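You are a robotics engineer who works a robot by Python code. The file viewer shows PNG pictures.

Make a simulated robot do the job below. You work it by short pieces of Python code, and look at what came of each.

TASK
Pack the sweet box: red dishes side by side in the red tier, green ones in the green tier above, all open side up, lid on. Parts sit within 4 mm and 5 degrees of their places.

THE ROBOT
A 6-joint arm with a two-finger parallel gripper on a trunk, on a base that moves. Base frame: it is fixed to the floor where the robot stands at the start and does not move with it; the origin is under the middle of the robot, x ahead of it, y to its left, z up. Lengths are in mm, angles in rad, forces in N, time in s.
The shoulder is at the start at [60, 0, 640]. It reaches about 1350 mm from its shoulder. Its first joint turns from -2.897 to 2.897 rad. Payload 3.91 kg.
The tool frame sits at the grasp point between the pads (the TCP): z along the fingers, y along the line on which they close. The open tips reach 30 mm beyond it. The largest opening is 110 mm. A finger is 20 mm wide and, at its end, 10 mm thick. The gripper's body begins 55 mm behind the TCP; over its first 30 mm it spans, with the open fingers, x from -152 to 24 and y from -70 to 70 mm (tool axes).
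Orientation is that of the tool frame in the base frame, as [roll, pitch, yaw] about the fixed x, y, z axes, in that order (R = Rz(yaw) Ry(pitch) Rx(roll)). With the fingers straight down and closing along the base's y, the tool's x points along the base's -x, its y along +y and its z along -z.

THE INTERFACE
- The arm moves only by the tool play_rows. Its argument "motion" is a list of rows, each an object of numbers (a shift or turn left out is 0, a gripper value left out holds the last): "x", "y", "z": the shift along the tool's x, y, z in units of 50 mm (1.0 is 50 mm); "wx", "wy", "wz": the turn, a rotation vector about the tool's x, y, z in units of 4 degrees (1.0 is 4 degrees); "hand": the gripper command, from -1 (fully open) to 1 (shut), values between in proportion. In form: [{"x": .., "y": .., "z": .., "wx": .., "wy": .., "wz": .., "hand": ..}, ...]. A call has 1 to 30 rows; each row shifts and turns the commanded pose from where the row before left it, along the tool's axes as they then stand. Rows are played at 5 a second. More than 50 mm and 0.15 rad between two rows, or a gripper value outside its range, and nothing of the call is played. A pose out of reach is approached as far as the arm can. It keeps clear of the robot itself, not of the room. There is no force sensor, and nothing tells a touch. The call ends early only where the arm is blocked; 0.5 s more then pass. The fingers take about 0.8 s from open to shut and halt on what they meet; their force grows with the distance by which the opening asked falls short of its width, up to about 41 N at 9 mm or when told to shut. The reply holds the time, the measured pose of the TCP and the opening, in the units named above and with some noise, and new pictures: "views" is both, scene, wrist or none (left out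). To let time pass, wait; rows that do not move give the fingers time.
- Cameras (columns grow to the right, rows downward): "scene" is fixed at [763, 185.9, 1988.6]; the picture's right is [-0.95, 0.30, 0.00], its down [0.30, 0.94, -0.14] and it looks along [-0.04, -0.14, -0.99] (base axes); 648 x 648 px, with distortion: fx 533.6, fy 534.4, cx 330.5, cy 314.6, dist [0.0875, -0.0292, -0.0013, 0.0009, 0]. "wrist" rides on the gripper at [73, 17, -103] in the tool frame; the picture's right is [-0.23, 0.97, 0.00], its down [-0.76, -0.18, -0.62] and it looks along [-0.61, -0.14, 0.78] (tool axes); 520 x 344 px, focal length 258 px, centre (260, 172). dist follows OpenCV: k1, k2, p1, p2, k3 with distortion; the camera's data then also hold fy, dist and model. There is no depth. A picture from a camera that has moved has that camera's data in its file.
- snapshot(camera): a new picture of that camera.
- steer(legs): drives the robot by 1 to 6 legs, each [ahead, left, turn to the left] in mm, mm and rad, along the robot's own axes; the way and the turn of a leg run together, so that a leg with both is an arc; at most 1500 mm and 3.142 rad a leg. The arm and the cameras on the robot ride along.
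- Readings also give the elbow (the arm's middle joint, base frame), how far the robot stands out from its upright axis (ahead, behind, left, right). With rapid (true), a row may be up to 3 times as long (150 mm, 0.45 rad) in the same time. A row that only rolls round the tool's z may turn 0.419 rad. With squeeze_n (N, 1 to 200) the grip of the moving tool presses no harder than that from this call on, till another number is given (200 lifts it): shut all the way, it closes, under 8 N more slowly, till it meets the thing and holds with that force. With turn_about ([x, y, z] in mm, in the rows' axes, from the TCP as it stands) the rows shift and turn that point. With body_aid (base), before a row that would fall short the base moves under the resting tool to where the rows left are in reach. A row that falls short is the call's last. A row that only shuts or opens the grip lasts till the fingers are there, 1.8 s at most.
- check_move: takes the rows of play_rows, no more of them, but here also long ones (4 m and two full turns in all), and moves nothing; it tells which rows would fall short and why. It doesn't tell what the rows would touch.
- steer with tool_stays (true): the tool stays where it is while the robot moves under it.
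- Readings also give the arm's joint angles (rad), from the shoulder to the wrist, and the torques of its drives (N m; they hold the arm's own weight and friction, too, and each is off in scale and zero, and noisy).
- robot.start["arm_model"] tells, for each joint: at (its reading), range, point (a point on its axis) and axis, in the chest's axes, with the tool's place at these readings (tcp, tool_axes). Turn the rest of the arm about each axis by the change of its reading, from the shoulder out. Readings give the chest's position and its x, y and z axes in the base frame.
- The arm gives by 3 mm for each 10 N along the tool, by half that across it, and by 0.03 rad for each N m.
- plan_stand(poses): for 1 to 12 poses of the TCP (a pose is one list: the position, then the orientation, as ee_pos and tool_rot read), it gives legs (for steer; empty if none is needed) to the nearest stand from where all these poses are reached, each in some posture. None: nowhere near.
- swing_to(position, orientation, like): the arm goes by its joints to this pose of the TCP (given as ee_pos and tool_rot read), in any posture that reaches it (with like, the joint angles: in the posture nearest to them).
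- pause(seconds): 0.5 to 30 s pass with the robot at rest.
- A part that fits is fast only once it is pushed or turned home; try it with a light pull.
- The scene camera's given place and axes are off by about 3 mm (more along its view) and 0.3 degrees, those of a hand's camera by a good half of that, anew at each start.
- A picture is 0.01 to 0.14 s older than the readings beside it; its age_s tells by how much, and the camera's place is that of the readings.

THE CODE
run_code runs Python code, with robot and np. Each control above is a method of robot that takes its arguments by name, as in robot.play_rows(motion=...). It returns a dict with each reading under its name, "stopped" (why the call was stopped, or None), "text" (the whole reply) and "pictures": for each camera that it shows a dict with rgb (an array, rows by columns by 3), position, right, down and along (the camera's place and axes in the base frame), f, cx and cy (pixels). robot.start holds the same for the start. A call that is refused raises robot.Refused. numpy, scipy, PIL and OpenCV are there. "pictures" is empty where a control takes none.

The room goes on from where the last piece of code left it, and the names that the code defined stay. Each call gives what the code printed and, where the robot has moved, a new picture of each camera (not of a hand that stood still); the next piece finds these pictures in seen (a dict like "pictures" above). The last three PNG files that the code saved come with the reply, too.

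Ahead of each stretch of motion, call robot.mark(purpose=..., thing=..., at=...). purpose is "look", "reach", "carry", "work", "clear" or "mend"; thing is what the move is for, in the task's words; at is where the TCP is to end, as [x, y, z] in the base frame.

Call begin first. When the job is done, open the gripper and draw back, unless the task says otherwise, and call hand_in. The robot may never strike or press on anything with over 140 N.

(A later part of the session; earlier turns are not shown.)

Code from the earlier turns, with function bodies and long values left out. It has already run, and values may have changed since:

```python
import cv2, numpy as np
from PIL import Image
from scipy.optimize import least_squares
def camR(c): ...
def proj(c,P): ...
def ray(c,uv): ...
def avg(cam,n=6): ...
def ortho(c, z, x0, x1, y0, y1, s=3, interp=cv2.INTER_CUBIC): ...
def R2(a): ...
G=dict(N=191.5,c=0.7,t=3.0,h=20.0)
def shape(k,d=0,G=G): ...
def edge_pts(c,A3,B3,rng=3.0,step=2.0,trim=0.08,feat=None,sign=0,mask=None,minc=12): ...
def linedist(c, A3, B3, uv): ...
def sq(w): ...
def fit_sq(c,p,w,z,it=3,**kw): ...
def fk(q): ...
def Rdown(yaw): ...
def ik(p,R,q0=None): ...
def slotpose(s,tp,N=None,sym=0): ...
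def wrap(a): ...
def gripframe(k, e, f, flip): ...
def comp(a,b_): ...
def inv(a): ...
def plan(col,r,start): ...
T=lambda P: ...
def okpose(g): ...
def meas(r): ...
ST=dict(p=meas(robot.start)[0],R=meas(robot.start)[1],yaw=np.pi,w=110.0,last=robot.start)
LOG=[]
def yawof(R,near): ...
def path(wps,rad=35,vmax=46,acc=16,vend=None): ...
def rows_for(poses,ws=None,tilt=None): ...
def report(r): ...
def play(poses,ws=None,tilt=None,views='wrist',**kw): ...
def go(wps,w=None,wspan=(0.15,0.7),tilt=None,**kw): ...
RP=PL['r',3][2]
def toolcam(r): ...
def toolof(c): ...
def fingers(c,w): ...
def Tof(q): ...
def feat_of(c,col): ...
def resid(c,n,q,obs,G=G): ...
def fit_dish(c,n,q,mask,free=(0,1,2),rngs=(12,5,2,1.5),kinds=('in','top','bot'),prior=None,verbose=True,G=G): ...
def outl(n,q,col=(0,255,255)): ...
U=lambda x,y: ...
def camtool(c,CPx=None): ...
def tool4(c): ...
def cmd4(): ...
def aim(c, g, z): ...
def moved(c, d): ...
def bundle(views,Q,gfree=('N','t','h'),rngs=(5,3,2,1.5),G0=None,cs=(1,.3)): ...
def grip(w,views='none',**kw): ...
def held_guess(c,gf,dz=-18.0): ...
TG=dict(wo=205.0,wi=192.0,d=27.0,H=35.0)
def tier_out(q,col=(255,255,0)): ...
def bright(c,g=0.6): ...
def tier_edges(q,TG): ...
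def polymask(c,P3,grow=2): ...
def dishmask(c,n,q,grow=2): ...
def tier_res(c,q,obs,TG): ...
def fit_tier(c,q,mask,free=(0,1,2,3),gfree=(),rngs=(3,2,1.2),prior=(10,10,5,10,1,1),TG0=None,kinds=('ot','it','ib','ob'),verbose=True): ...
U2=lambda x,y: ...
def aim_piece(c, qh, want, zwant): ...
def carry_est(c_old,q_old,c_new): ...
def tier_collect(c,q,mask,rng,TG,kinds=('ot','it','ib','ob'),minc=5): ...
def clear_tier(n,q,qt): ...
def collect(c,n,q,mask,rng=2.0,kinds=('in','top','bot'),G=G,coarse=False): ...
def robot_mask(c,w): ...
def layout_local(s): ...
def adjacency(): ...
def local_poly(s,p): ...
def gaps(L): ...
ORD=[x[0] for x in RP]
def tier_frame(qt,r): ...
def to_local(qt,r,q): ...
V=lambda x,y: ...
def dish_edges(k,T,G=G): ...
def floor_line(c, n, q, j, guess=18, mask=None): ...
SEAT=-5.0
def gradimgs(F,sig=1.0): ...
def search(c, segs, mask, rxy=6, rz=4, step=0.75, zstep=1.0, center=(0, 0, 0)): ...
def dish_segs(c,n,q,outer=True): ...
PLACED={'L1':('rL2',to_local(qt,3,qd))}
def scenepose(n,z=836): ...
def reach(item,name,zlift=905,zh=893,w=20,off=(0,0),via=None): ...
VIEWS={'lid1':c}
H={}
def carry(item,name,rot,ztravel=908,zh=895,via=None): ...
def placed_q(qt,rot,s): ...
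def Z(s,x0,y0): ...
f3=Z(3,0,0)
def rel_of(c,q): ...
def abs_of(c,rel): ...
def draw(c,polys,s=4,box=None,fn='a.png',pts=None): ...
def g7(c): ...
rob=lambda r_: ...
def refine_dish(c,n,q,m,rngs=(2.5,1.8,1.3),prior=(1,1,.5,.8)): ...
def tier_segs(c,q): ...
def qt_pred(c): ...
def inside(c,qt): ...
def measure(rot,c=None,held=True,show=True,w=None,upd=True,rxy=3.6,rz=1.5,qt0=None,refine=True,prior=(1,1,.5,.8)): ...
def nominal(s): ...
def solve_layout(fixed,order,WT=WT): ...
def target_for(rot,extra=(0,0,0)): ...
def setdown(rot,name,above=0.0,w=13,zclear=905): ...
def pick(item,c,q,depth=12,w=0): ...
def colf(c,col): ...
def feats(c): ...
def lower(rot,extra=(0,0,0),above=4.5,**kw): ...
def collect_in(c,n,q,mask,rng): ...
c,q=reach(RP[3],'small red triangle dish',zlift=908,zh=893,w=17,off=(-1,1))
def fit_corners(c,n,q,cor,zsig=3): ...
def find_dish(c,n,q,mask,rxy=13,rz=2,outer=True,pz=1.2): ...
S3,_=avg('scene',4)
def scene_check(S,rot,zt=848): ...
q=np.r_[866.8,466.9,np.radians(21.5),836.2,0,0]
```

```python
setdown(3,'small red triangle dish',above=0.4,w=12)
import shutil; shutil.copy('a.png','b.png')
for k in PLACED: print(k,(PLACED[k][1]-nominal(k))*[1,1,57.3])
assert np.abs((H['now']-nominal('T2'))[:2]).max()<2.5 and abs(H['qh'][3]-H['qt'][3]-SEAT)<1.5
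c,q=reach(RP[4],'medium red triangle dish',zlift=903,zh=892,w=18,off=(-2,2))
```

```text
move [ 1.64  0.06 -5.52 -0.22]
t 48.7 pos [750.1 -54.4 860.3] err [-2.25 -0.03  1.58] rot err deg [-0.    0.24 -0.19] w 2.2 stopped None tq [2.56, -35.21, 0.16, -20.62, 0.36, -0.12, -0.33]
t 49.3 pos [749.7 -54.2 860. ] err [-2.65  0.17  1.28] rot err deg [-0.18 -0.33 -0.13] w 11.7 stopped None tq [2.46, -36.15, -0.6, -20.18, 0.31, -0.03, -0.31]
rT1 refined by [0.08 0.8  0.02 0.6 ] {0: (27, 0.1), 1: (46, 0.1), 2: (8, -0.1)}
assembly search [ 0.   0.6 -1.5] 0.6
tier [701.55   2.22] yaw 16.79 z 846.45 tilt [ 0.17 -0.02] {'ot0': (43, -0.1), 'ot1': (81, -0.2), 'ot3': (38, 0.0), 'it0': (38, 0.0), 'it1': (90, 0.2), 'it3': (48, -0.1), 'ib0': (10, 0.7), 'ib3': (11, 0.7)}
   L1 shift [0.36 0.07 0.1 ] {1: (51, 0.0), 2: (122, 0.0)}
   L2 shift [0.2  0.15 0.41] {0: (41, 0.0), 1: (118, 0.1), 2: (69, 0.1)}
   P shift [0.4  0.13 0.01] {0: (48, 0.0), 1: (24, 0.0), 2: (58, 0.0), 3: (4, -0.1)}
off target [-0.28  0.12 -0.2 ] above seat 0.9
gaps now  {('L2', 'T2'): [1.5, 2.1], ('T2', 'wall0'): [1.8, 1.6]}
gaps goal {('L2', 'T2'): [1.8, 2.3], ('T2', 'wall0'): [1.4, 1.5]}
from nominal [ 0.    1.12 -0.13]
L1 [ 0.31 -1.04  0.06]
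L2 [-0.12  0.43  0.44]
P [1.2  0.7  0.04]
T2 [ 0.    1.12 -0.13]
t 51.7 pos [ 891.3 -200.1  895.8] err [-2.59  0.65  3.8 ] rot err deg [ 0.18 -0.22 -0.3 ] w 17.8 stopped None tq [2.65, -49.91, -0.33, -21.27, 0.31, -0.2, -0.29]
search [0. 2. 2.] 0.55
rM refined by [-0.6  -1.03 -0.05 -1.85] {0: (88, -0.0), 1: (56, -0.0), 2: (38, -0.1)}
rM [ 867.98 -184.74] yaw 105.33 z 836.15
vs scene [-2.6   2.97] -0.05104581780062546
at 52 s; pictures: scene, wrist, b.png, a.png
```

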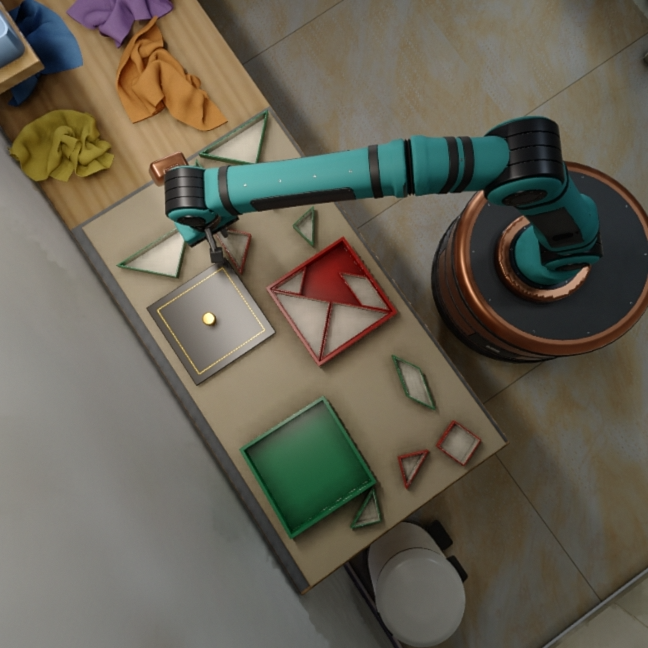

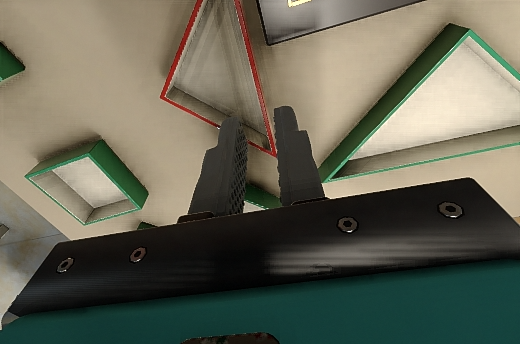

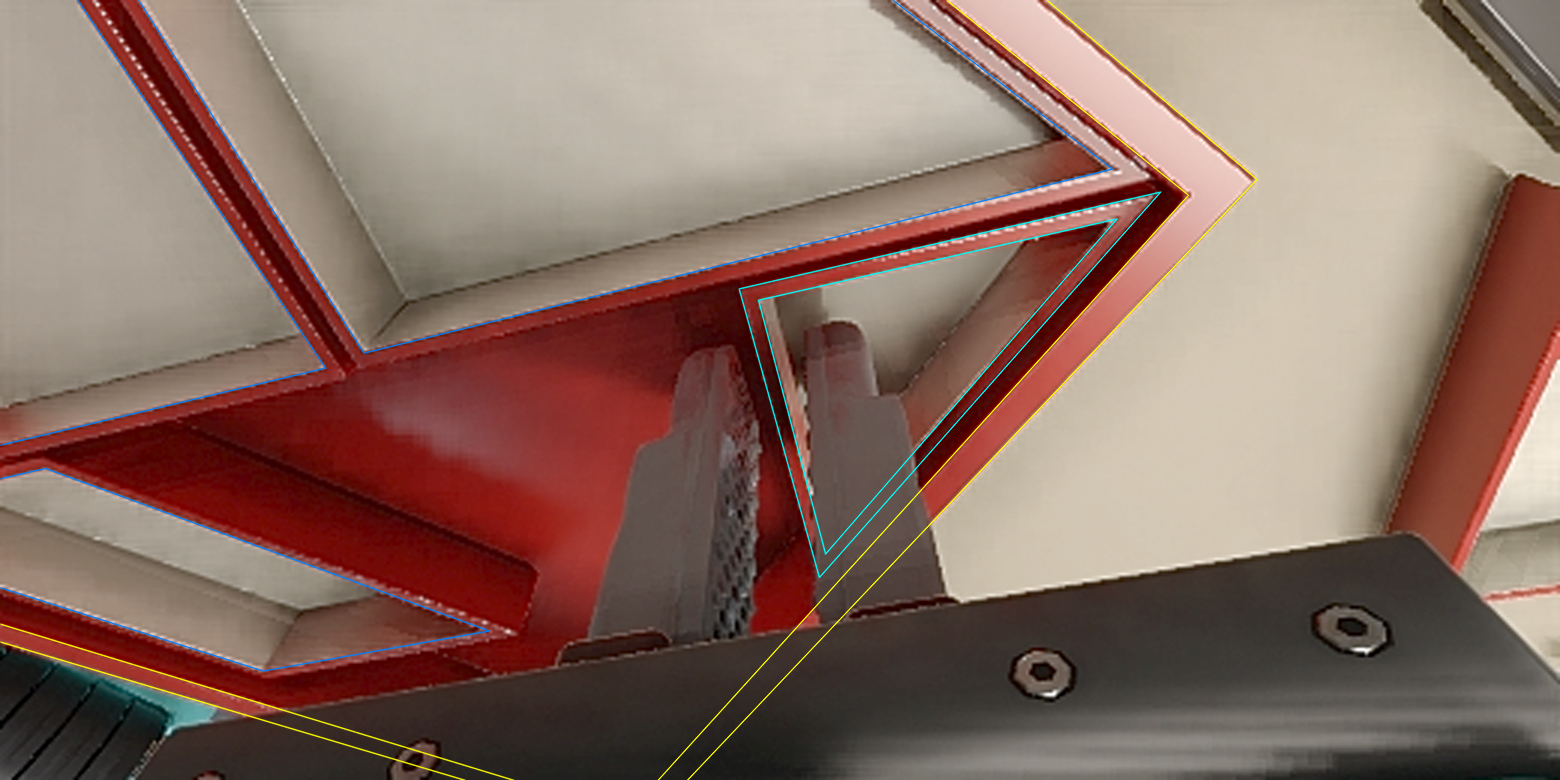

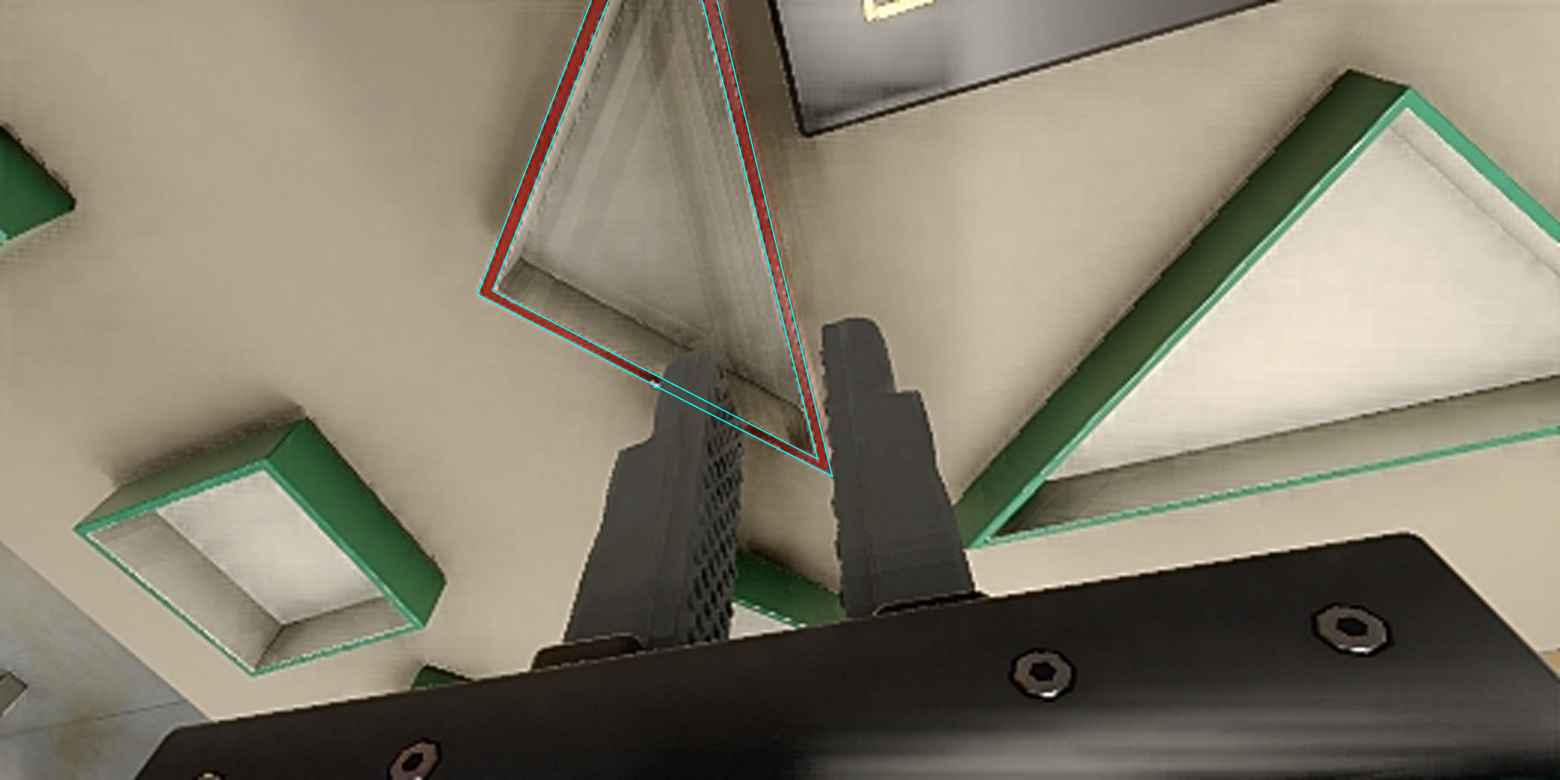

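```python
VIEWS['lid2']=c
r=pick(RP[4],c,q)
r=carry(RP[4],'medium red triangle dish',3,ztravel=908,zh=893)
measure(3,upd=False);
```

```text
corr [  1.58   0.99 -41.61   0.17]
t 53.0 pos [ 893.6 -201.4  851.5] err [-1.87 -1.64  1.11] rot err deg [ 0.27 -0.32 -0.01] w 17.8 stopped None tq [3.01, -50.88, -0.62, -21.02, 0.42, -0.14, -0.3]
search [0. 0. 0.] 0.52
rM refined by [-0.03  0.4   0.15  0.66] {0: (113, -0.0), 1: (76, -0.0), 2: (41, -0.1)}
rM [ 867.95 -184.34] yaw 105.48 z 836.81
pre rel [ 22.92  20.83  -0.   -17.13] [21.22 20.42 -0.  ]
t 53.8 pos [ 893.9 -201.   851.6] err [-1.57 -1.24  1.21] rot err deg [ 0.27 -0.32 -0.01] w 1.6 stopped None tq [2.55, -51.56, 0.05, -21.53, 0.32, -0.12, -0.34]
t 56.2 pos [682.5 -72.6 896.4] err [-3.01 -0.9   3.4 ] rot err deg [ 0.32  0.28 -0.1 ] w 1.6 stopped None tq [3.38, -30.07, -0.28, -21.06, 0.59, -0.25, -0.31]
rM refined by [ 0.07 -0.21 -0.22  0.03] {0: (55, -0.0), 1: (76, -0.0), 2: (36, 0.1)}
assembly search [-0.6 -0.6  0. ] 0.48
tier [697.43   1.41] yaw 16.93 z 847.97 tilt [ 0.19 -0.04] {'ot1': (76, 0.4), 'it0': (11, -0.1), 'it1': (86, -0.1)}
   L1 shift [ 0.06  0.28 -0.58] {1: (28, -0.1), 2: (66, -0.1)}
   L2 shift [ 0.51  0.14 -0.7 ] {0: (101, 0.0), 1: (75, 0.0), 2: (59, 0.0)}
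   P shift [-0.14 -0.43  0.07] {1: (31, 0.0), 2: (30, -0.0)}
   T2 shift [ 0.31 -0.56  0.1 ] {0: (20, -0.1), 1: (20, -0.2), 2: (28, -0.1)}
off target [-0.39 -1.61 -0.06] above seat 37.7
gaps now  {('P', 'M'): [2.4, 2.5], ('M', 'wall1'): [0.0, -0.1], ('M', 'wall2'): [2.1, 1.9]}
gaps goal {('P', 'M'): [1.6, 1.7], ('M', 'wall1'): [1.6, 1.5], ('M', 'wall2'): [1.6, 1.6]}
at 56 s; pictures: scene, wrist, a.png
```

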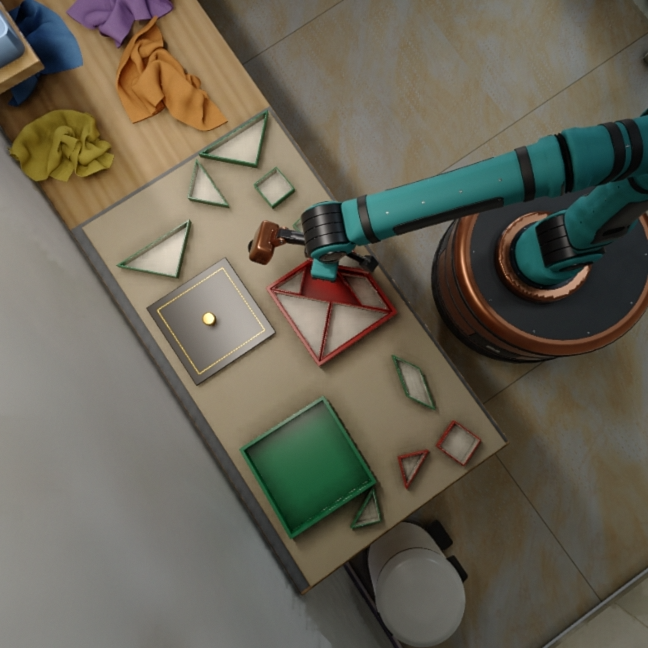

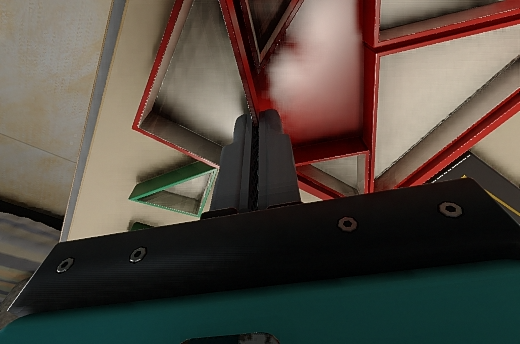

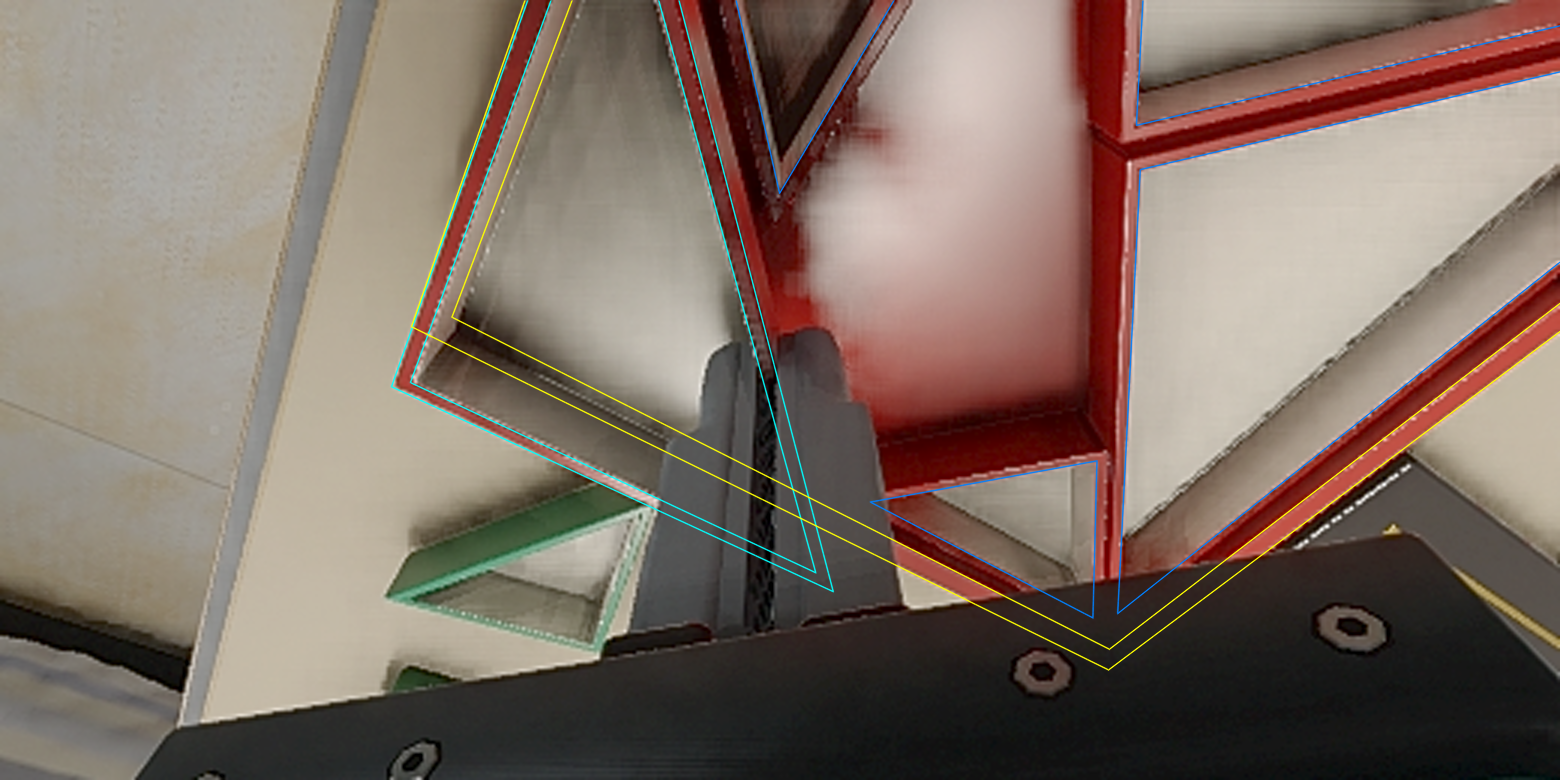

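```python
cM=H['c']
def rebuild():
    out=[]
    phases=[(23,27,'rL1',[9.6,-42.95,-.785,-16.5],['L1']),(33,36.5,'rP',[10.8,21.7,0,-18.2],['L1','L2']),(46,50,'rT1',[3.3,-20.6,-.785,-18.3],['L1','L2','P']),(56,57,'rM',H['rel'],['L1','L2','P','T2'])]
    for r_ in LOG:
        c=r_['pictures'].get('wrist')
        for t0,t1,n,rel,ks in phases:
            if c is not None and t0<=r_['t']<=t1:
                q=abs_of(c,np.array(rel)); m=robot_mask(c,r_['width'])&dishmask(c,n,q,3); out.append(dict(c=c,m=m,ks=ks,t=r_['t']))
    return out
VL=rebuild()
def pq_(qt,p,rot,seat):
    p=comp(tier_frame(qt,rot),p); dz=Tof(qt)(np.r_[R2(-qt[2])@(p[:2]-qt[:2]),0])[2]; return np.r_[p,dz+seat,qt[4:]]
def joint(VL,rot,geo=True,rngs=(2,1.5,1.2)):
    P={k:v[1].copy() for k,v in PLACED.items()}; ks=list(P); Tg=dict(TG); seat=SEAT; Gx=dict(G); sc_=np.array([1,1,.01,1,.01,.01])
    for v in VL:
        if 'qt' not in v:
            QP=qt_pred(v['c']); segs=tier_segs(v['c'],QP)
            for k in v['ks']: segs+=dish_segs(v['c'],PLACED[k][0],placed_q(QP,rot,k),False)
            d,_=search(v['c'],segs,v['m'],3,1.5,.6,.75); v['qt']=QP+[d[0],d[1],0,d[2],0,0]
    nP=3*len(ks); ng=5
    for rg in rngs:
        for v in VL:
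            c=v['c']; mi=v['m']&inside(c,v['qt']); v['ot']=tier_collect(c,v['qt'],v['m'],rg,Tg,('ot','it'))
            v['od']={k:collect_in(c,PLACED[k][0],pq_(v['qt'],P[k],rot,seat),mi,rg+.3) for k in v['ks']}
            v['rays']={('T',)+k:ray(c,uv) for k,uv in v['ot'].items()}; v['rays'].update({(k,)+kk:ray(c,uv) for k,o in v['od'].items() for kk,uv in o.items()}); v['R']=camR(c); v['QP']=qt_pred(c)
        def un(x):
            g=x[nP:nP+ng]*(1 if geo else 0); T2={**Tg,'wo':Tg['wo']+g[0],'wi':Tg['wi']+g[1]}; G2={**Gx,'c':Gx['c']+g[3],'N':Gx['N']+g[4]}
            return {k:P[k]+x[3*i:3*i+3]*[1,1,.01] for i,k in enumerate(ks)},T2,seat+g[2],G2,[v['qt']+x[nP+ng+6*i:nP+ng+6*i+6]*sc_ for i,v in enumerate(VL)]
        def res(x,detail=False):
            P2,T2,s2,G2,qts=un(x); out=[]; det=[]
            for v,qt in zip(VL,qts):
                E={'T':tier_edges(qt,T2)}; E.update({k:dish_edges(k[0],Tof(pq_(qt,P2[k],rot,s2)),G2) for k in v['ks']}); cp=v['c']['position']; dd={}
                for key,r_ in v['rays'].items():
                    A_,B_=E[key[0]][key[1:]]; n=np.cross(A_-cp,B_-cp); nc=v['R']@n; e=(r_@n)/(r_@v['R'][2])/np.hypot(nc[0],nc[1])*258
                    out.append(rob(e)*min(1,np.sqrt(25/len(e)))); dd[key[0]+key[1][0]+str(key[2])]=round(float(np.median(e)),1)
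                out.append((qt-v['QP'])/sc_/[3,3,.5,1.2,.3,.3]*.5); det.append(dd)
            out.append(x[:nP]*.3); out.append(np.array([T2['wo']-206,T2['wi']-192.85,s2+5,(G2['c']-.7)*3,G2['N']-190])*.6+x[nP:nP+ng]*1e-3)
            return det if detail else np.concatenate(out)
        s_=least_squares(res,np.zeros(nP+ng+6*len(VL)),max_nfev=15); det=res(s_.x,True); P,Tg,seat,Gx,qts=un(s_.x)
        for v,qt in zip(VL,qts): v['qt']=qt
    for v,d in zip(VL,det): print(v['t'],v['qt'][[0,1,3]],np.degrees(v['qt'][[2,4,5]]),{k:e for k,e in d.items() if abs(e)>=.3})
    print('wo %.2f wi %.2f seat %.2f c %.2f N %.2f'%(Tg['wo'],Tg['wi'],seat,Gx['c'],Gx['N']))
    for k in ks: print(k,(P[k]-nominal(k))*[1,1,57.3])
    return P,Tg,seat,Gx
import time; t0=time.time(); PJ,TgJ,seatJ,GJ=joint(VL,3); print(time.time()-t0)
```

```text
23.6 [698.39   1.3  847.36] [16.97  0.02 -0.02] {}
24.9 [697.21   1.53 847.45] [16.93  0.1   0.09] {}
25.9 [697.31   1.83 848.03] [16.92  0.1   0.07] {}
26.4 [698.77   1.57 848.01] [16.97  0.1   0.08] {}
33.2 [699.85   1.47 848.68] [16.89  0.17  0.01] {'To1': 1.1}
34.4 [700.3    1.38 847.15] [17.13  0.14 -0.07] {'To1': 1.2}
35.3 [698.55   2.84 847.33] [17.03  0.24 -0.07] {}
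35.9 [699.08   2.19 847.77] [17.08  0.09 -0.08] {}
46.6 [701.97   2.23 846.94] [17.06  0.13 -0.17] {}
47.7 [700.69   2.18 847.67] [17.01  0.2  -0.17] {}
48.7 [701.84   1.21 846.86] [16.92  0.23 -0.27] {}
49.3 [701.47   2.14 846.56] [16.93  0.19 -0.13] {}
56.2 [697.21   1.21 848.17] [16.85  0.34 -0.01] {'To1': 0.6, 'L2i1': -0.3}
wo 205.71 wi 192.80 seat -5.05 c 0.75 N 190.65
L1 [ 0.15 -0.73 -0.09]
L2 [0.08 0.77 0.04]
P [ 0.96  0.69 -0.02]
T2 [0.18 0.87 0.23]
168.3859407901764
at 56 s; pictures: none, as the robot has not moved
```

```python
TG.update(wo=205.7,wi=192.8); SEAT=-5.05; G.update(N=190.6,c=0.75)
for k in PJ: PLACED[k]=(PLACED[k][0],PJ[k])
PSIG=[.25]
def measure(rot,c=None,held=True,show=True,w=None,upd=False,rxy=3.6,rz=1.5,qt0=None,refine=True,prior=(1,1,.5,.8),quiet=False):
    c=c or avg('wrist',2)[0]; m=robot_mask(c,ST['last']['width'] if w is None else w); polys=[]; qh=None
    if held:
        s,n=H['item'][:2]; qh=abs_of(c,H['rel'])
        if refine: qh,ob=refine_dish(c,n,qh,m,prior=prior); H['rel']=rel_of(c,qh)
        polys+=outl(n,qh); m=m&dishmask(c,n,qh,1)
    QP=qt_pred(c) if qt0 is None else np.array(qt0)
    segs=tier_segs(c,QP)
    for k in PLACED: segs+=dish_segs(c,PLACED[k][0],placed_q(QP,rot,k),False)
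    d,sc=search(c,segs,m,rxy,rz,.6,.75); qt=QP+[d[0],d[1],0,d[2],0,0]; print('assembly search',d,round(sc,2))
    ks=list(PLACED); dl=np.zeros((len(ks),3)); sc_=np.array([1,1,.01,1,.01,.01])
    pq=lambda qt,dl,i:pq_(qt,PLACED[ks[i]][1]+dl[i]*[1,1,.01],rot,SEAT)
    wr=lambda e:rob(e)*min(1,np.sqrt(30/len(e)))
    for rg in (2,1.5,1.2):
        mi=m&inside(c,qt); mf=mi.copy()
        for i,k in enumerate(ks): mf&=dishmask(c,PLACED[k][0],pq(qt,dl,i),2)
        obt=tier_collect(c,qt,m,rg,TG,('ot','it'))
        if len(ks)<3: obt.update(tier_collect(c,qt,mf,rg,TG,('ib',)))
        obd=[collect_in(c,PLACED[k][0],pq(qt,dl,i),mi,rg+.5) for i,k in enumerate(ks)]
        Rc=camR(c); cp=c['position']; rays={(-1,)+k:ray(c,uv) for k,uv in obt.items()}; rays.update({(i,)+kk:ray(c,uv) for i,o in enumerate(obd) for kk,uv in o.items()})
        def res(x):
            q_=qt+x[:6]*sc_; D_=dl+x[6:].reshape(-1,3); E={-1:tier_edges(q_,TG)}; E.update({i:dish_edges(k[0],Tof(pq(q_,D_,i))) for i,k in enumerate(ks) if obd[i]}); out=[]
            for key,r_ in rays.items():
                A_,B_=E[key[0]][key[1:]]; n_=np.cross(A_-cp,B_-cp); nc=Rc@n_; out.append(wr((r_@n_)/(r_@Rc[2])/np.hypot(nc[0],nc[1])*258))
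            return np.concatenate(out+[(q_-QP)/sc_/[4,4,.5,1.2,.25,.25]*.6,(D_/PSIG[0]).ravel()*.6])
        s_=least_squares(res,np.zeros(6+dl.size),max_nfev=12); qt=qt+s_.x[:6]*sc_; dl=dl+s_.x[6:].reshape(-1,3)
    print('tier',qt[:2],'yaw %.2f z %.2f'%(np.degrees(qt[2]),qt[3]),'tilt',np.degrees(qt[4:]),{f'{k[0]}{k[1]}':(len(v),round(float(np.median(tier_res(c,qt,{k:v},TG))),1)) for k,v in obt.items()})
    for i,k in enumerate(ks):
        if obd[i]: print('  ',k,'shift',dl[i],{kk[1]:(len(v),round(float(np.median(resid(c,PLACED[k][0],pq(qt,dl,i),{kk:v}))),1)) for kk,v in obd[i].items()})
        polys+=outl(PLACED[k][0],pq(qt,dl,i),(0,128,255))[1:]
    Ln={k:PLACED[k][1]+dl[i]*[1,1,.01] for i,k in enumerate(ks)}; H['Ln']=Ln
    if upd:
        for i,k in enumerate(ks): PLACED[k]=(PLACED[k][0],PLACED[k][1]+.5*dl[i]*[1,1,.01])
    if held:
        Lx=solve_layout(Ln,ORD); H['L']=Lx; now=to_local(qt,rot,qh); now[2]-=H['dsym']; now[2]=Lx[s][2]+wrap(now[2]-Lx[s][2]); H['now']=now
        print('off target',(now-Lx[s])*[1,1,57.3],'above seat %.1f'%(qh[3]-qt[3]-SEAT))
        print('gaps now ',{k:v.round(1).tolist() for k,v in gaps({**Ln,s:now}).items() if s in k})
        print('gaps goal',{k:v.round(1).tolist() for k,v in gaps(Lx).items() if s in k and (k[1].startswith('wall') or all(x in PLACED or x==s for x in k))})
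    if show: draw(bright(c,.65),polys+tier_out(qt)[:2],3,(0,0,520,260),'a.png')
    H.update(c=c,qh=qh,qt=qt); return qt
def target_for(rot,extra=(0,0,0)):
    p=H['L'][H['item'][0]]+extra; p[2]+=H['dsym']; return comp(tier_frame(H['qt'],rot),p)
t0=time.time(); measure(3,cM,show=False); print(time.time()-t0)
for s in ORD: print(s,(H['L'][s]-nominal(s))*[1,1,57.3])
print({k:v.round(1).tolist() for k,v in gaps(H['L']).items()})
```

```text
rM refined by [ 0.04 -0.08 -0.01 -0.2 ] {0: (55, -0.0), 1: (76, -0.0), 2: (36, -0.0)}
assembly search [-1.2  -0.6   0.75] 0.5
tier [697.47   1.33] yaw 16.88 z 847.89 tilt [ 0.22 -0.06] {'ot1': (77, 0.6), 'it0': (11, -0.2), 'it1': (86, 0.1)}
   L1 shift [ 0.02 -0.07 -0.12] {1: (27, 0.0), 2: (67, 0.0)}
   L2 shift [ 0.16 -0.06  0.02] {0: (101, -0.1), 1: (75, -0.1), 2: (59, -0.1)}
   P shift [-0.01 -0.3  -0.05] {1: (30, 0.1), 2: (30, -0.1)}
   T2 shift [ 0.09 -0.18 -0.02] {0: (20, -0.1), 1: (20, -0.2), 2: (28, -0.1)}
off target [-0.35 -1.55 -0.03] above seat 37.6
gaps now  {('P', 'M'): [2.3, 2.3], ('M', 'wall1'): [-0.0, -0.1], ('M', 'wall2'): [1.9, 1.8]}
gaps goal {('P', 'M'): [1.5, 1.5], ('M', 'wall1'): [1.5, 1.4], ('M', 'wall2'): [1.6, 1.5]}
3.4962074756622314
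L1 [ 0.17 -0.8  -0.15]
L2 [0.24 0.71 0.05]
P [ 0.95  0.4  -0.05]
T2 [0.26 0.69 0.22]
M [ 0.19 -0.26 -0.04]
T1 [ 0.81  0.11 -0.05]
Q [0.35 0.54 0.04]
{('L1', 'wall0'): [2.1, 1.6], ('L1', 'P'): [1.5, 1.4], ('L1', 'T1'): [1.5, 1.3], ('L1', 'L2'): [3.0, 2.5], ('L2', 'wall0'): [0.9, 1.1], ('L2', 'T2'): [1.8, 1.6], ('L2', 'Q'): [1.8, 1.9], ('P', 'wall0'): [2.2, 2.1], ('P', 'M'): [1.5, 1.5], ('P', 'T1'): [1.3, 1.3], ('M', 'Q'): [2.1, 2.0], ('M', 'wall1'): [1.5, 1.4], ('M', 'wall2'): [1.6, 1.5], ('T1', 'Q'): [1.7, 1.6], ('T2', 'wall0'): [1.2, 1.6], ('T2', 'Q'): [1.6, 1.8]}
at 56 s; pictures: none, as the robot has not moved
```

```python
lower(3,(-0.15,0.1,0),above=18);
```

```text
move [  1.63   0.3  -19.64   0.03]
t 57.1 pos [684.2 -69.3 875.7] err [-2.93  2.1   2.34] rot err deg [ 0.37  0.13 -0.13] w 1.6 stopped None tq [1.96, -29.29, 0.45, -20.67, 0.34, -0.19, -0.29]
rM refined by [ 0.08 -0.05 -0.03 -0.09] {0: (53, -0.0), 1: (76, -0.0), 2: (31, -0.0)}
assembly search [0.  0.6 1.5] 0.55
tier [698.35   2.63] yaw 16.87 z 848.54 tilt [ 0.28 -0.28] {'ot1': (25, 0.2), 'ot3': (169, -0.1), 'it1': (45, 0.1)}
   L1 shift [-0.19 -0.15 -0.1 ] {1: (37, 0.0), 2: (69, -0.1)}
   L2 shift [ 0.09 -0.21 -0.07] {0: (64, -0.1), 1: (68, 0.0), 2: (57, 0.0)}
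   P shift [ 0.02 -0.49 -0.18] {1: (21, -0.1), 2: (43, -0.1)}
   T2 shift [ 0.08 -0.32  0.  ] {1: (9, -0.2), 2: (29, 0.1)}
off target [-1.09 -0.6  -0.19] above seat 17.4
gaps now  {('P', 'M'): [0.9, 1.0], ('M', 'wall1'): [1.0, 0.7], ('M', 'wall2'): [2.7, 2.3]}
gaps goal {('P', 'M'): [1.4, 1.3], ('M', 'wall1'): [1.4, 1.4], ('M', 'wall2'): [1.5, 1.4]}
at 57 s; pictures: scene, wrist, a.png
```

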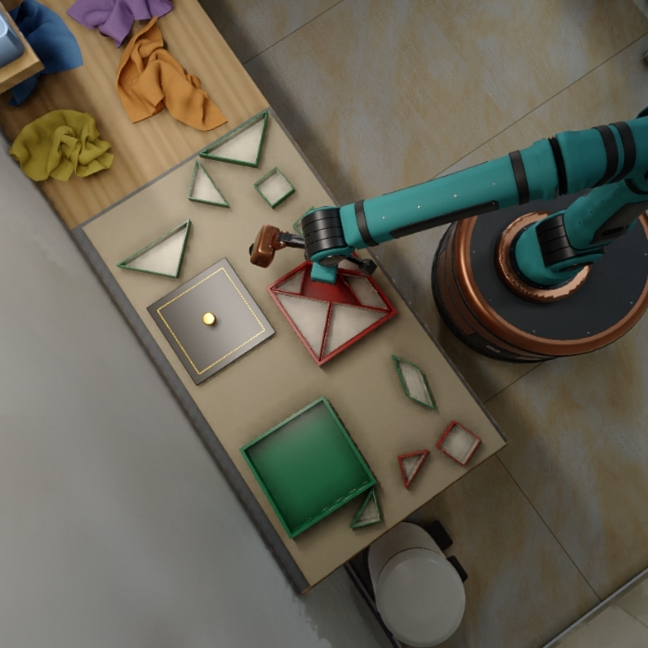

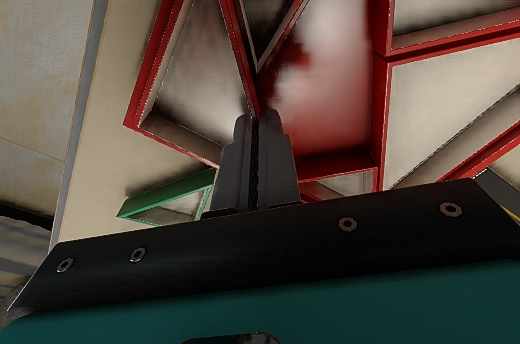

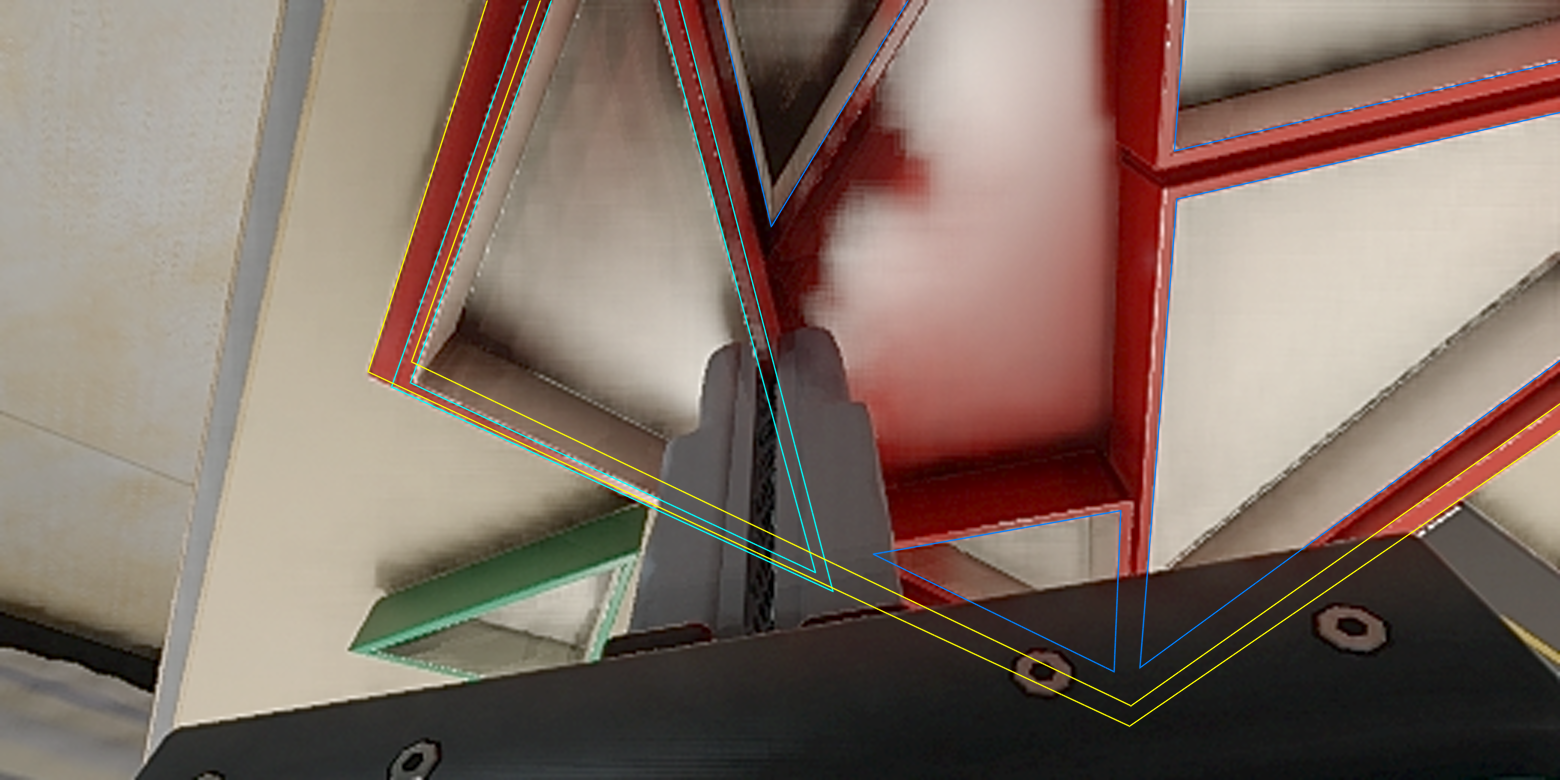

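```python
def setdown(rot,name,above=0.3,w=12,zclear=905,extra=(0,0,0)):
    c,qh,qt=H['c'],H['qh'],H['qt']; s,n=H['item'][:2]
    tg=aim_piece(c,qh,target_for(rot,extra),qt[3]+SEAT+above); d=tg-cmd4(); print('move',d*[1,1,1,57.3])
    c4=cmd4(); k=int(np.ceil(abs(d[2])/5))+1; u=np.arange(1,k+1)/k; fz=u*u*(3-2*u); fl=np.minimum(1,u*2)
    poses=np.array([np.r_[c4[:2]+d[:2]*a,c4[2]+d[2]*b_,c4[3]+d[3]*a] for a,b_ in zip(fl,fz)]+[tg])
    r=play(poses); H['ca']=r['pictures']['wrist']
    if r['ee_pos'][2]-tg[2]>6.5: raise RuntimeError('held up')
    robot.mark(purpose='clear',thing=name,at=[float(tg[0]),float(tg[1]),float(zclear)])
    r=grip(w,views='wrist')
    measure(rot,prior=(1.5,1.5,1,1.5),upd=True); PLACED[s]=(n,H['now']); print('from nominal',(H['now']-nominal(s))*[1,1,57.3])
    VL.append(dict(c=H['c'],m=robot_mask(H['c'],r['width']),ks=list(PLACED),t=r['t'],qt=H['qt']))
PLACED['P']=(PLACED['P'][0],PLACED['P'][1]+[0,-.3,0])
setdown(3,'medium red triangle dish',above=0.4)
```

```text
move [  0.87  -0.77 -16.98   0.19]
t 58.4 pos [684.9 -73.  858.8] err [-3.1  -0.83  2.41] rot err deg [ 0.28 -0.15  0.14] w 1.6 stopped None tq [2.49, -29.0, -0.91, -20.62, 0.34, -0.43, -0.31]
t 59.0 pos [685.8 -72.  858.2] err [-2.2   0.17  1.81] rot err deg [0.24 0.01 0.08] w 11.6 stopped None tq [2.55, -29.92, 0.15, -20.14, 0.49, -0.24, -0.41]
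rM refined by [ 0.18 -0.03 -0.13  1.46] {0: (77, -0.0), 1: (77, -0.1), 2: (34, 0.1)}
assembly search [ 0.   -0.6   0.75] 0.6
tier [697.95   1.3 ] yaw 17.12 z 847.87 tilt [ 0.02 -0.09] {'ot0': (37, -0.1), 'ot1': (21, 0.7), 'ot3': (163, 0.2), 'it0': (35, 0.2), 'it1': (25, 0.1), 'it3': (161, -0.2)}
   L1 shift [-0.14 -0.22 -0.12] {1: (55, 0.0), 2: (58, -0.1)}
   L2 shift [ 0.26 -0.38 -0.18] {0: (31, -0.1), 1: (58, 0.0), 2: (48, 0.0)}
   P shift [-0.27 -0.35 -0.13] {1: (50, -0.1), 2: (50, -0.1)}
   T2 shift [-0.35 -0.35  0.02] {2: (22, 0.2)}
off target [ 0.27  0.52 -0.07] above seat 0.1
gaps now  {('P', 'M'): [1.2, 1.3], ('M', 'wall1'): [2.0, 1.8], ('M', 'wall2'): [1.3, 1.1]}
gaps goal {('P', 'M'): [1.5, 1.5], ('M', 'wall1'): [1.4, 1.3], ('M', 'wall2'): [1.5, 1.4]}
from nominal [ 0.52  0.18 -0.13]
at 59 s; pictures: scene, wrist, a.png
```

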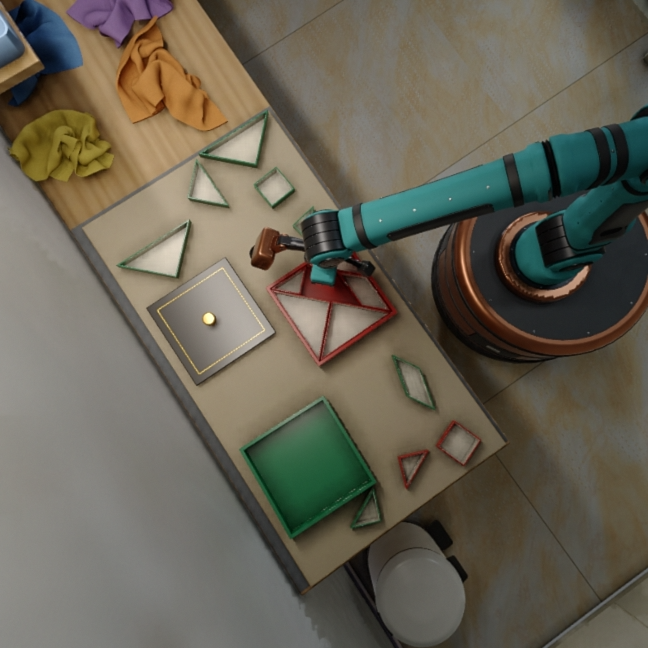

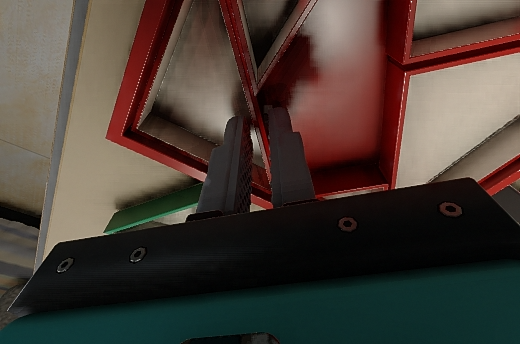

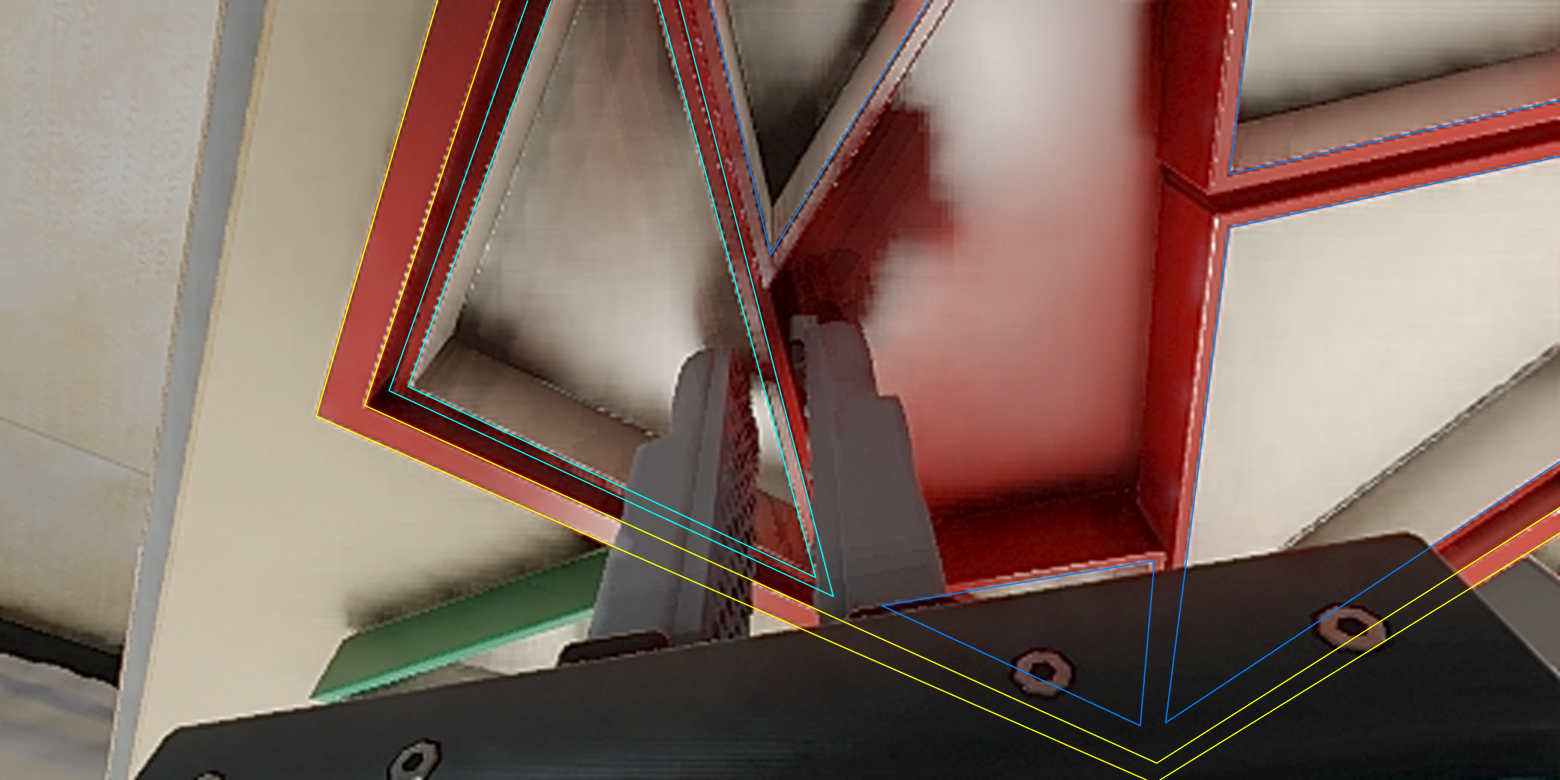

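```python
c,q=reach(RP[5],'second small red triangle dish',zlift=905,zh=891,w=17,off=(0,1))
```

```text
t 63.0 pos [643.7 362.4 889.6] err [-0.61  0.97 -1.4 ] rot err deg [ 0.01 -0.29 -0.04] w 17.4 stopped None tq [3.22, -34.69, -0.87, -20.53, 0.51, -0.27, -0.39]
search [-5. -2. -2.] 0.55
rT2 refined by [-1.46  0.84  0.4   2.98] {0: (61, 0.1), 1: (43, 0.1), 2: (19, 0.1)}
rT2 [641.98 380.45] yaw -139.06 z 836.98
vs scene [-6.46 -0.16] 0.39538951677200784
at 63 s; pictures: scene, wrist, a.png
```

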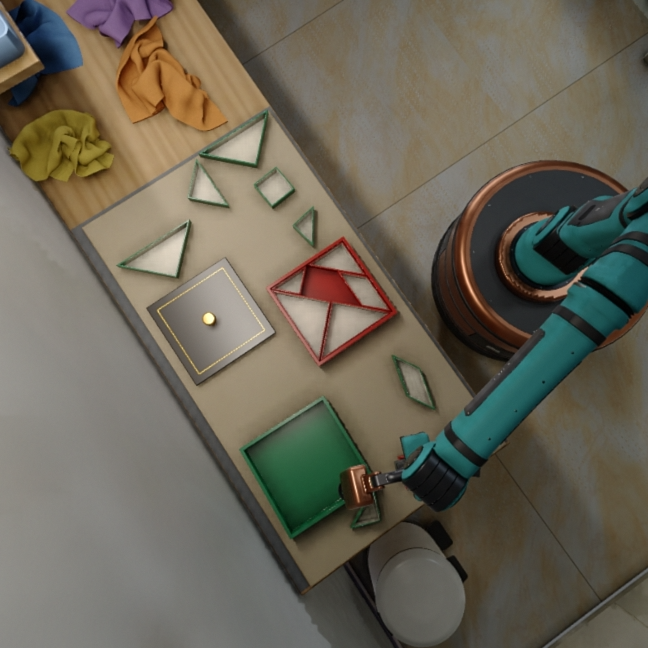

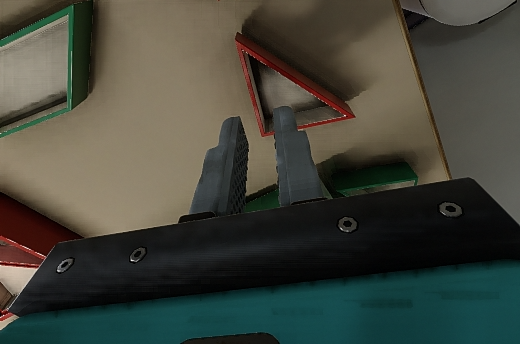

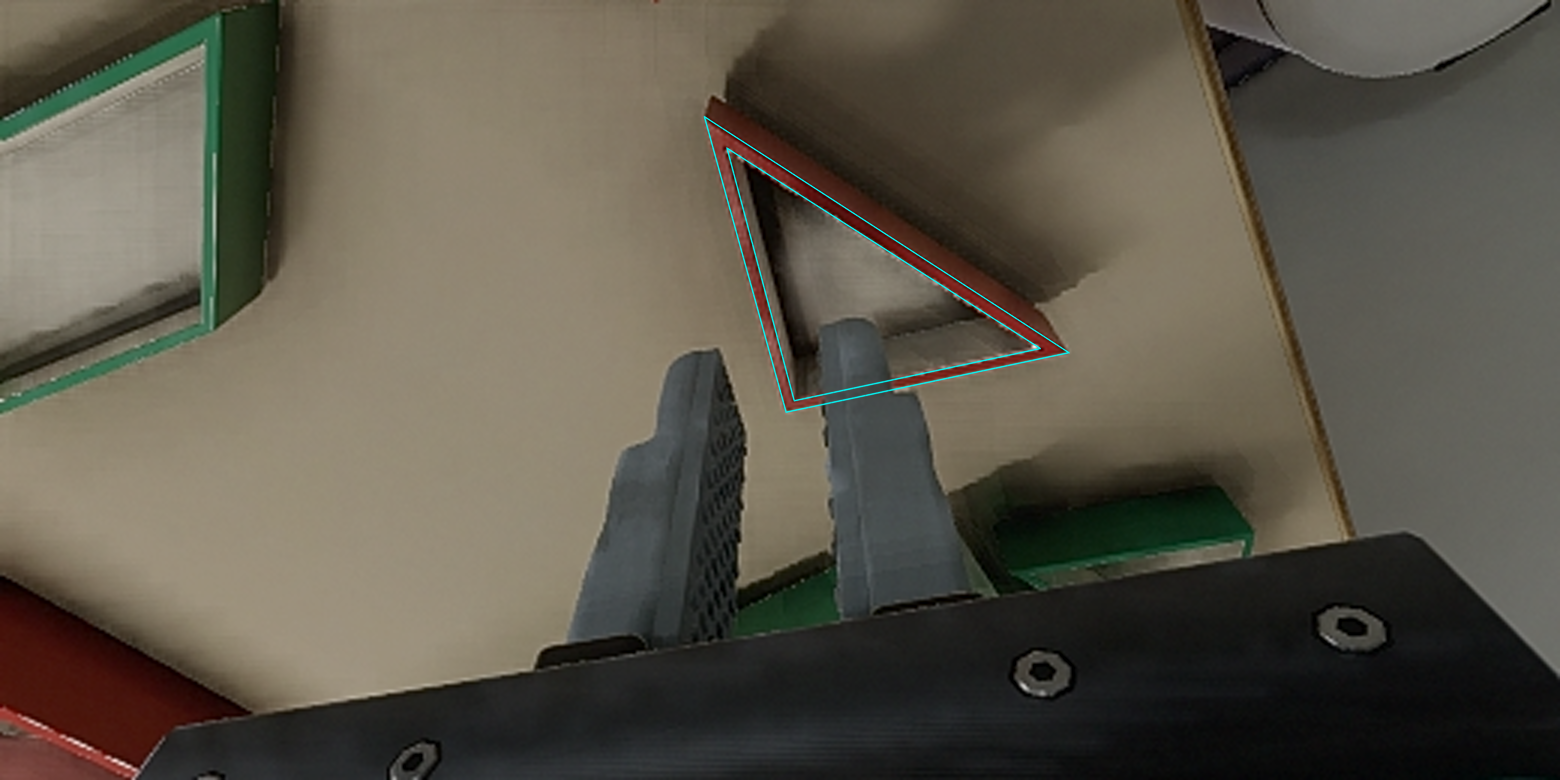

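```python
r=pick(RP[5],c,q)
r=carry(RP[5],'second small red triangle dish',3,ztravel=906,zh=891)
measure(3);
```

```text
corr [ -3.83  -2.53 -37.76   0.44]
t 64.2 pos [638.7 358.  854.2] err [-1.78 -0.9   0.96] rot err deg [ 0.02 -0.23 -0.14] w 17.4 stopped None tq [2.38, -34.04, 0.38, -20.91, 0.4, -0.14, -0.28]
search [1. 1. 0.] 0.49
rT2 refined by [ 0.42 -0.26  0.03 -0.88] {0: (66, -0.0), 1: (48, -0.0), 2: (18, -0.0)}
rT2 [643.4  381.19] yaw -139.03 z 836.09
pre rel [ -2.87 -20.95  -5.5  -18.6 ] [ -2.54 -20.44  -5.5 ]
t 64.8 pos [639.2 357.9 854.4] err [-1.28 -1.    1.16] rot err deg [-0.1  -0.16 -0.14] w 1.6 stopped None tq [2.51, -34.76, -0.39, -21.22, 0.36, -0.16, -0.41]
t 68.7 pos [684.5 -20.9 892.3] err [-1.66  0.89  1.3 ] rot err deg [-0.07 -0.   -0.3 ] w 1.6 stopped None tq [2.74, -29.39, -0.22, -20.86, 0.71, -0.15, -0.4]
rT2 refined by [ 0.18 -0.05  0.32 -0.36] {0: (68, 0.0), 1: (14, 0.1), 2: (30, -0.0)}
assembly search [0.6 0.6 0. ] 0.58
tier [698.57  -0.69] yaw 17.09 z 847.22 tilt [0.07 0.12] {'ot0': (133, -0.1), 'ot1': (44, 0.4), 'ot2': (51, 0.0), 'ot3': (102, 0.2), 'it0': (125, -0.1), 'it1': (44, -0.1), 'it2': (52, -0.6), 'it3': (98, -0.6)}
   L1 shift [-0.1  -0.37 -0.03] {0: (53, 0.2), 1: (47, 0.1)}
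   L2 shift [ 0.02 -0.26 -0.02] {0: (36, -0.1), 2: (49, 0.1)}
   P shift [ 0.03 -0.15  0.03] {0: (65, 0.2), 1: (47, 0.0), 2: (66, 0.3), 3: (49, 0.2)}
   T2 shift [ 0.5  -0.32 -0.33] {0: (43, 0.2), 1: (34, -0.1), 2: (39, 0.0)}
   M shift [-0.12 -0.09  0.25] {0: (110, -0.1), 2: (38, 0.0)}
off target [-2.57 -0.03  0.16] above seat 33.0
gaps now  {('L1', 'T1'): [-0.2, -0.4], ('P', 'T1'): [1.5, 1.2]}
gaps goal {('L1', 'T1'): [1.5, 1.4], ('P', 'T1'): [1.4, 1.4]}
at 69 s; pictures: scene, wrist, a.png
```

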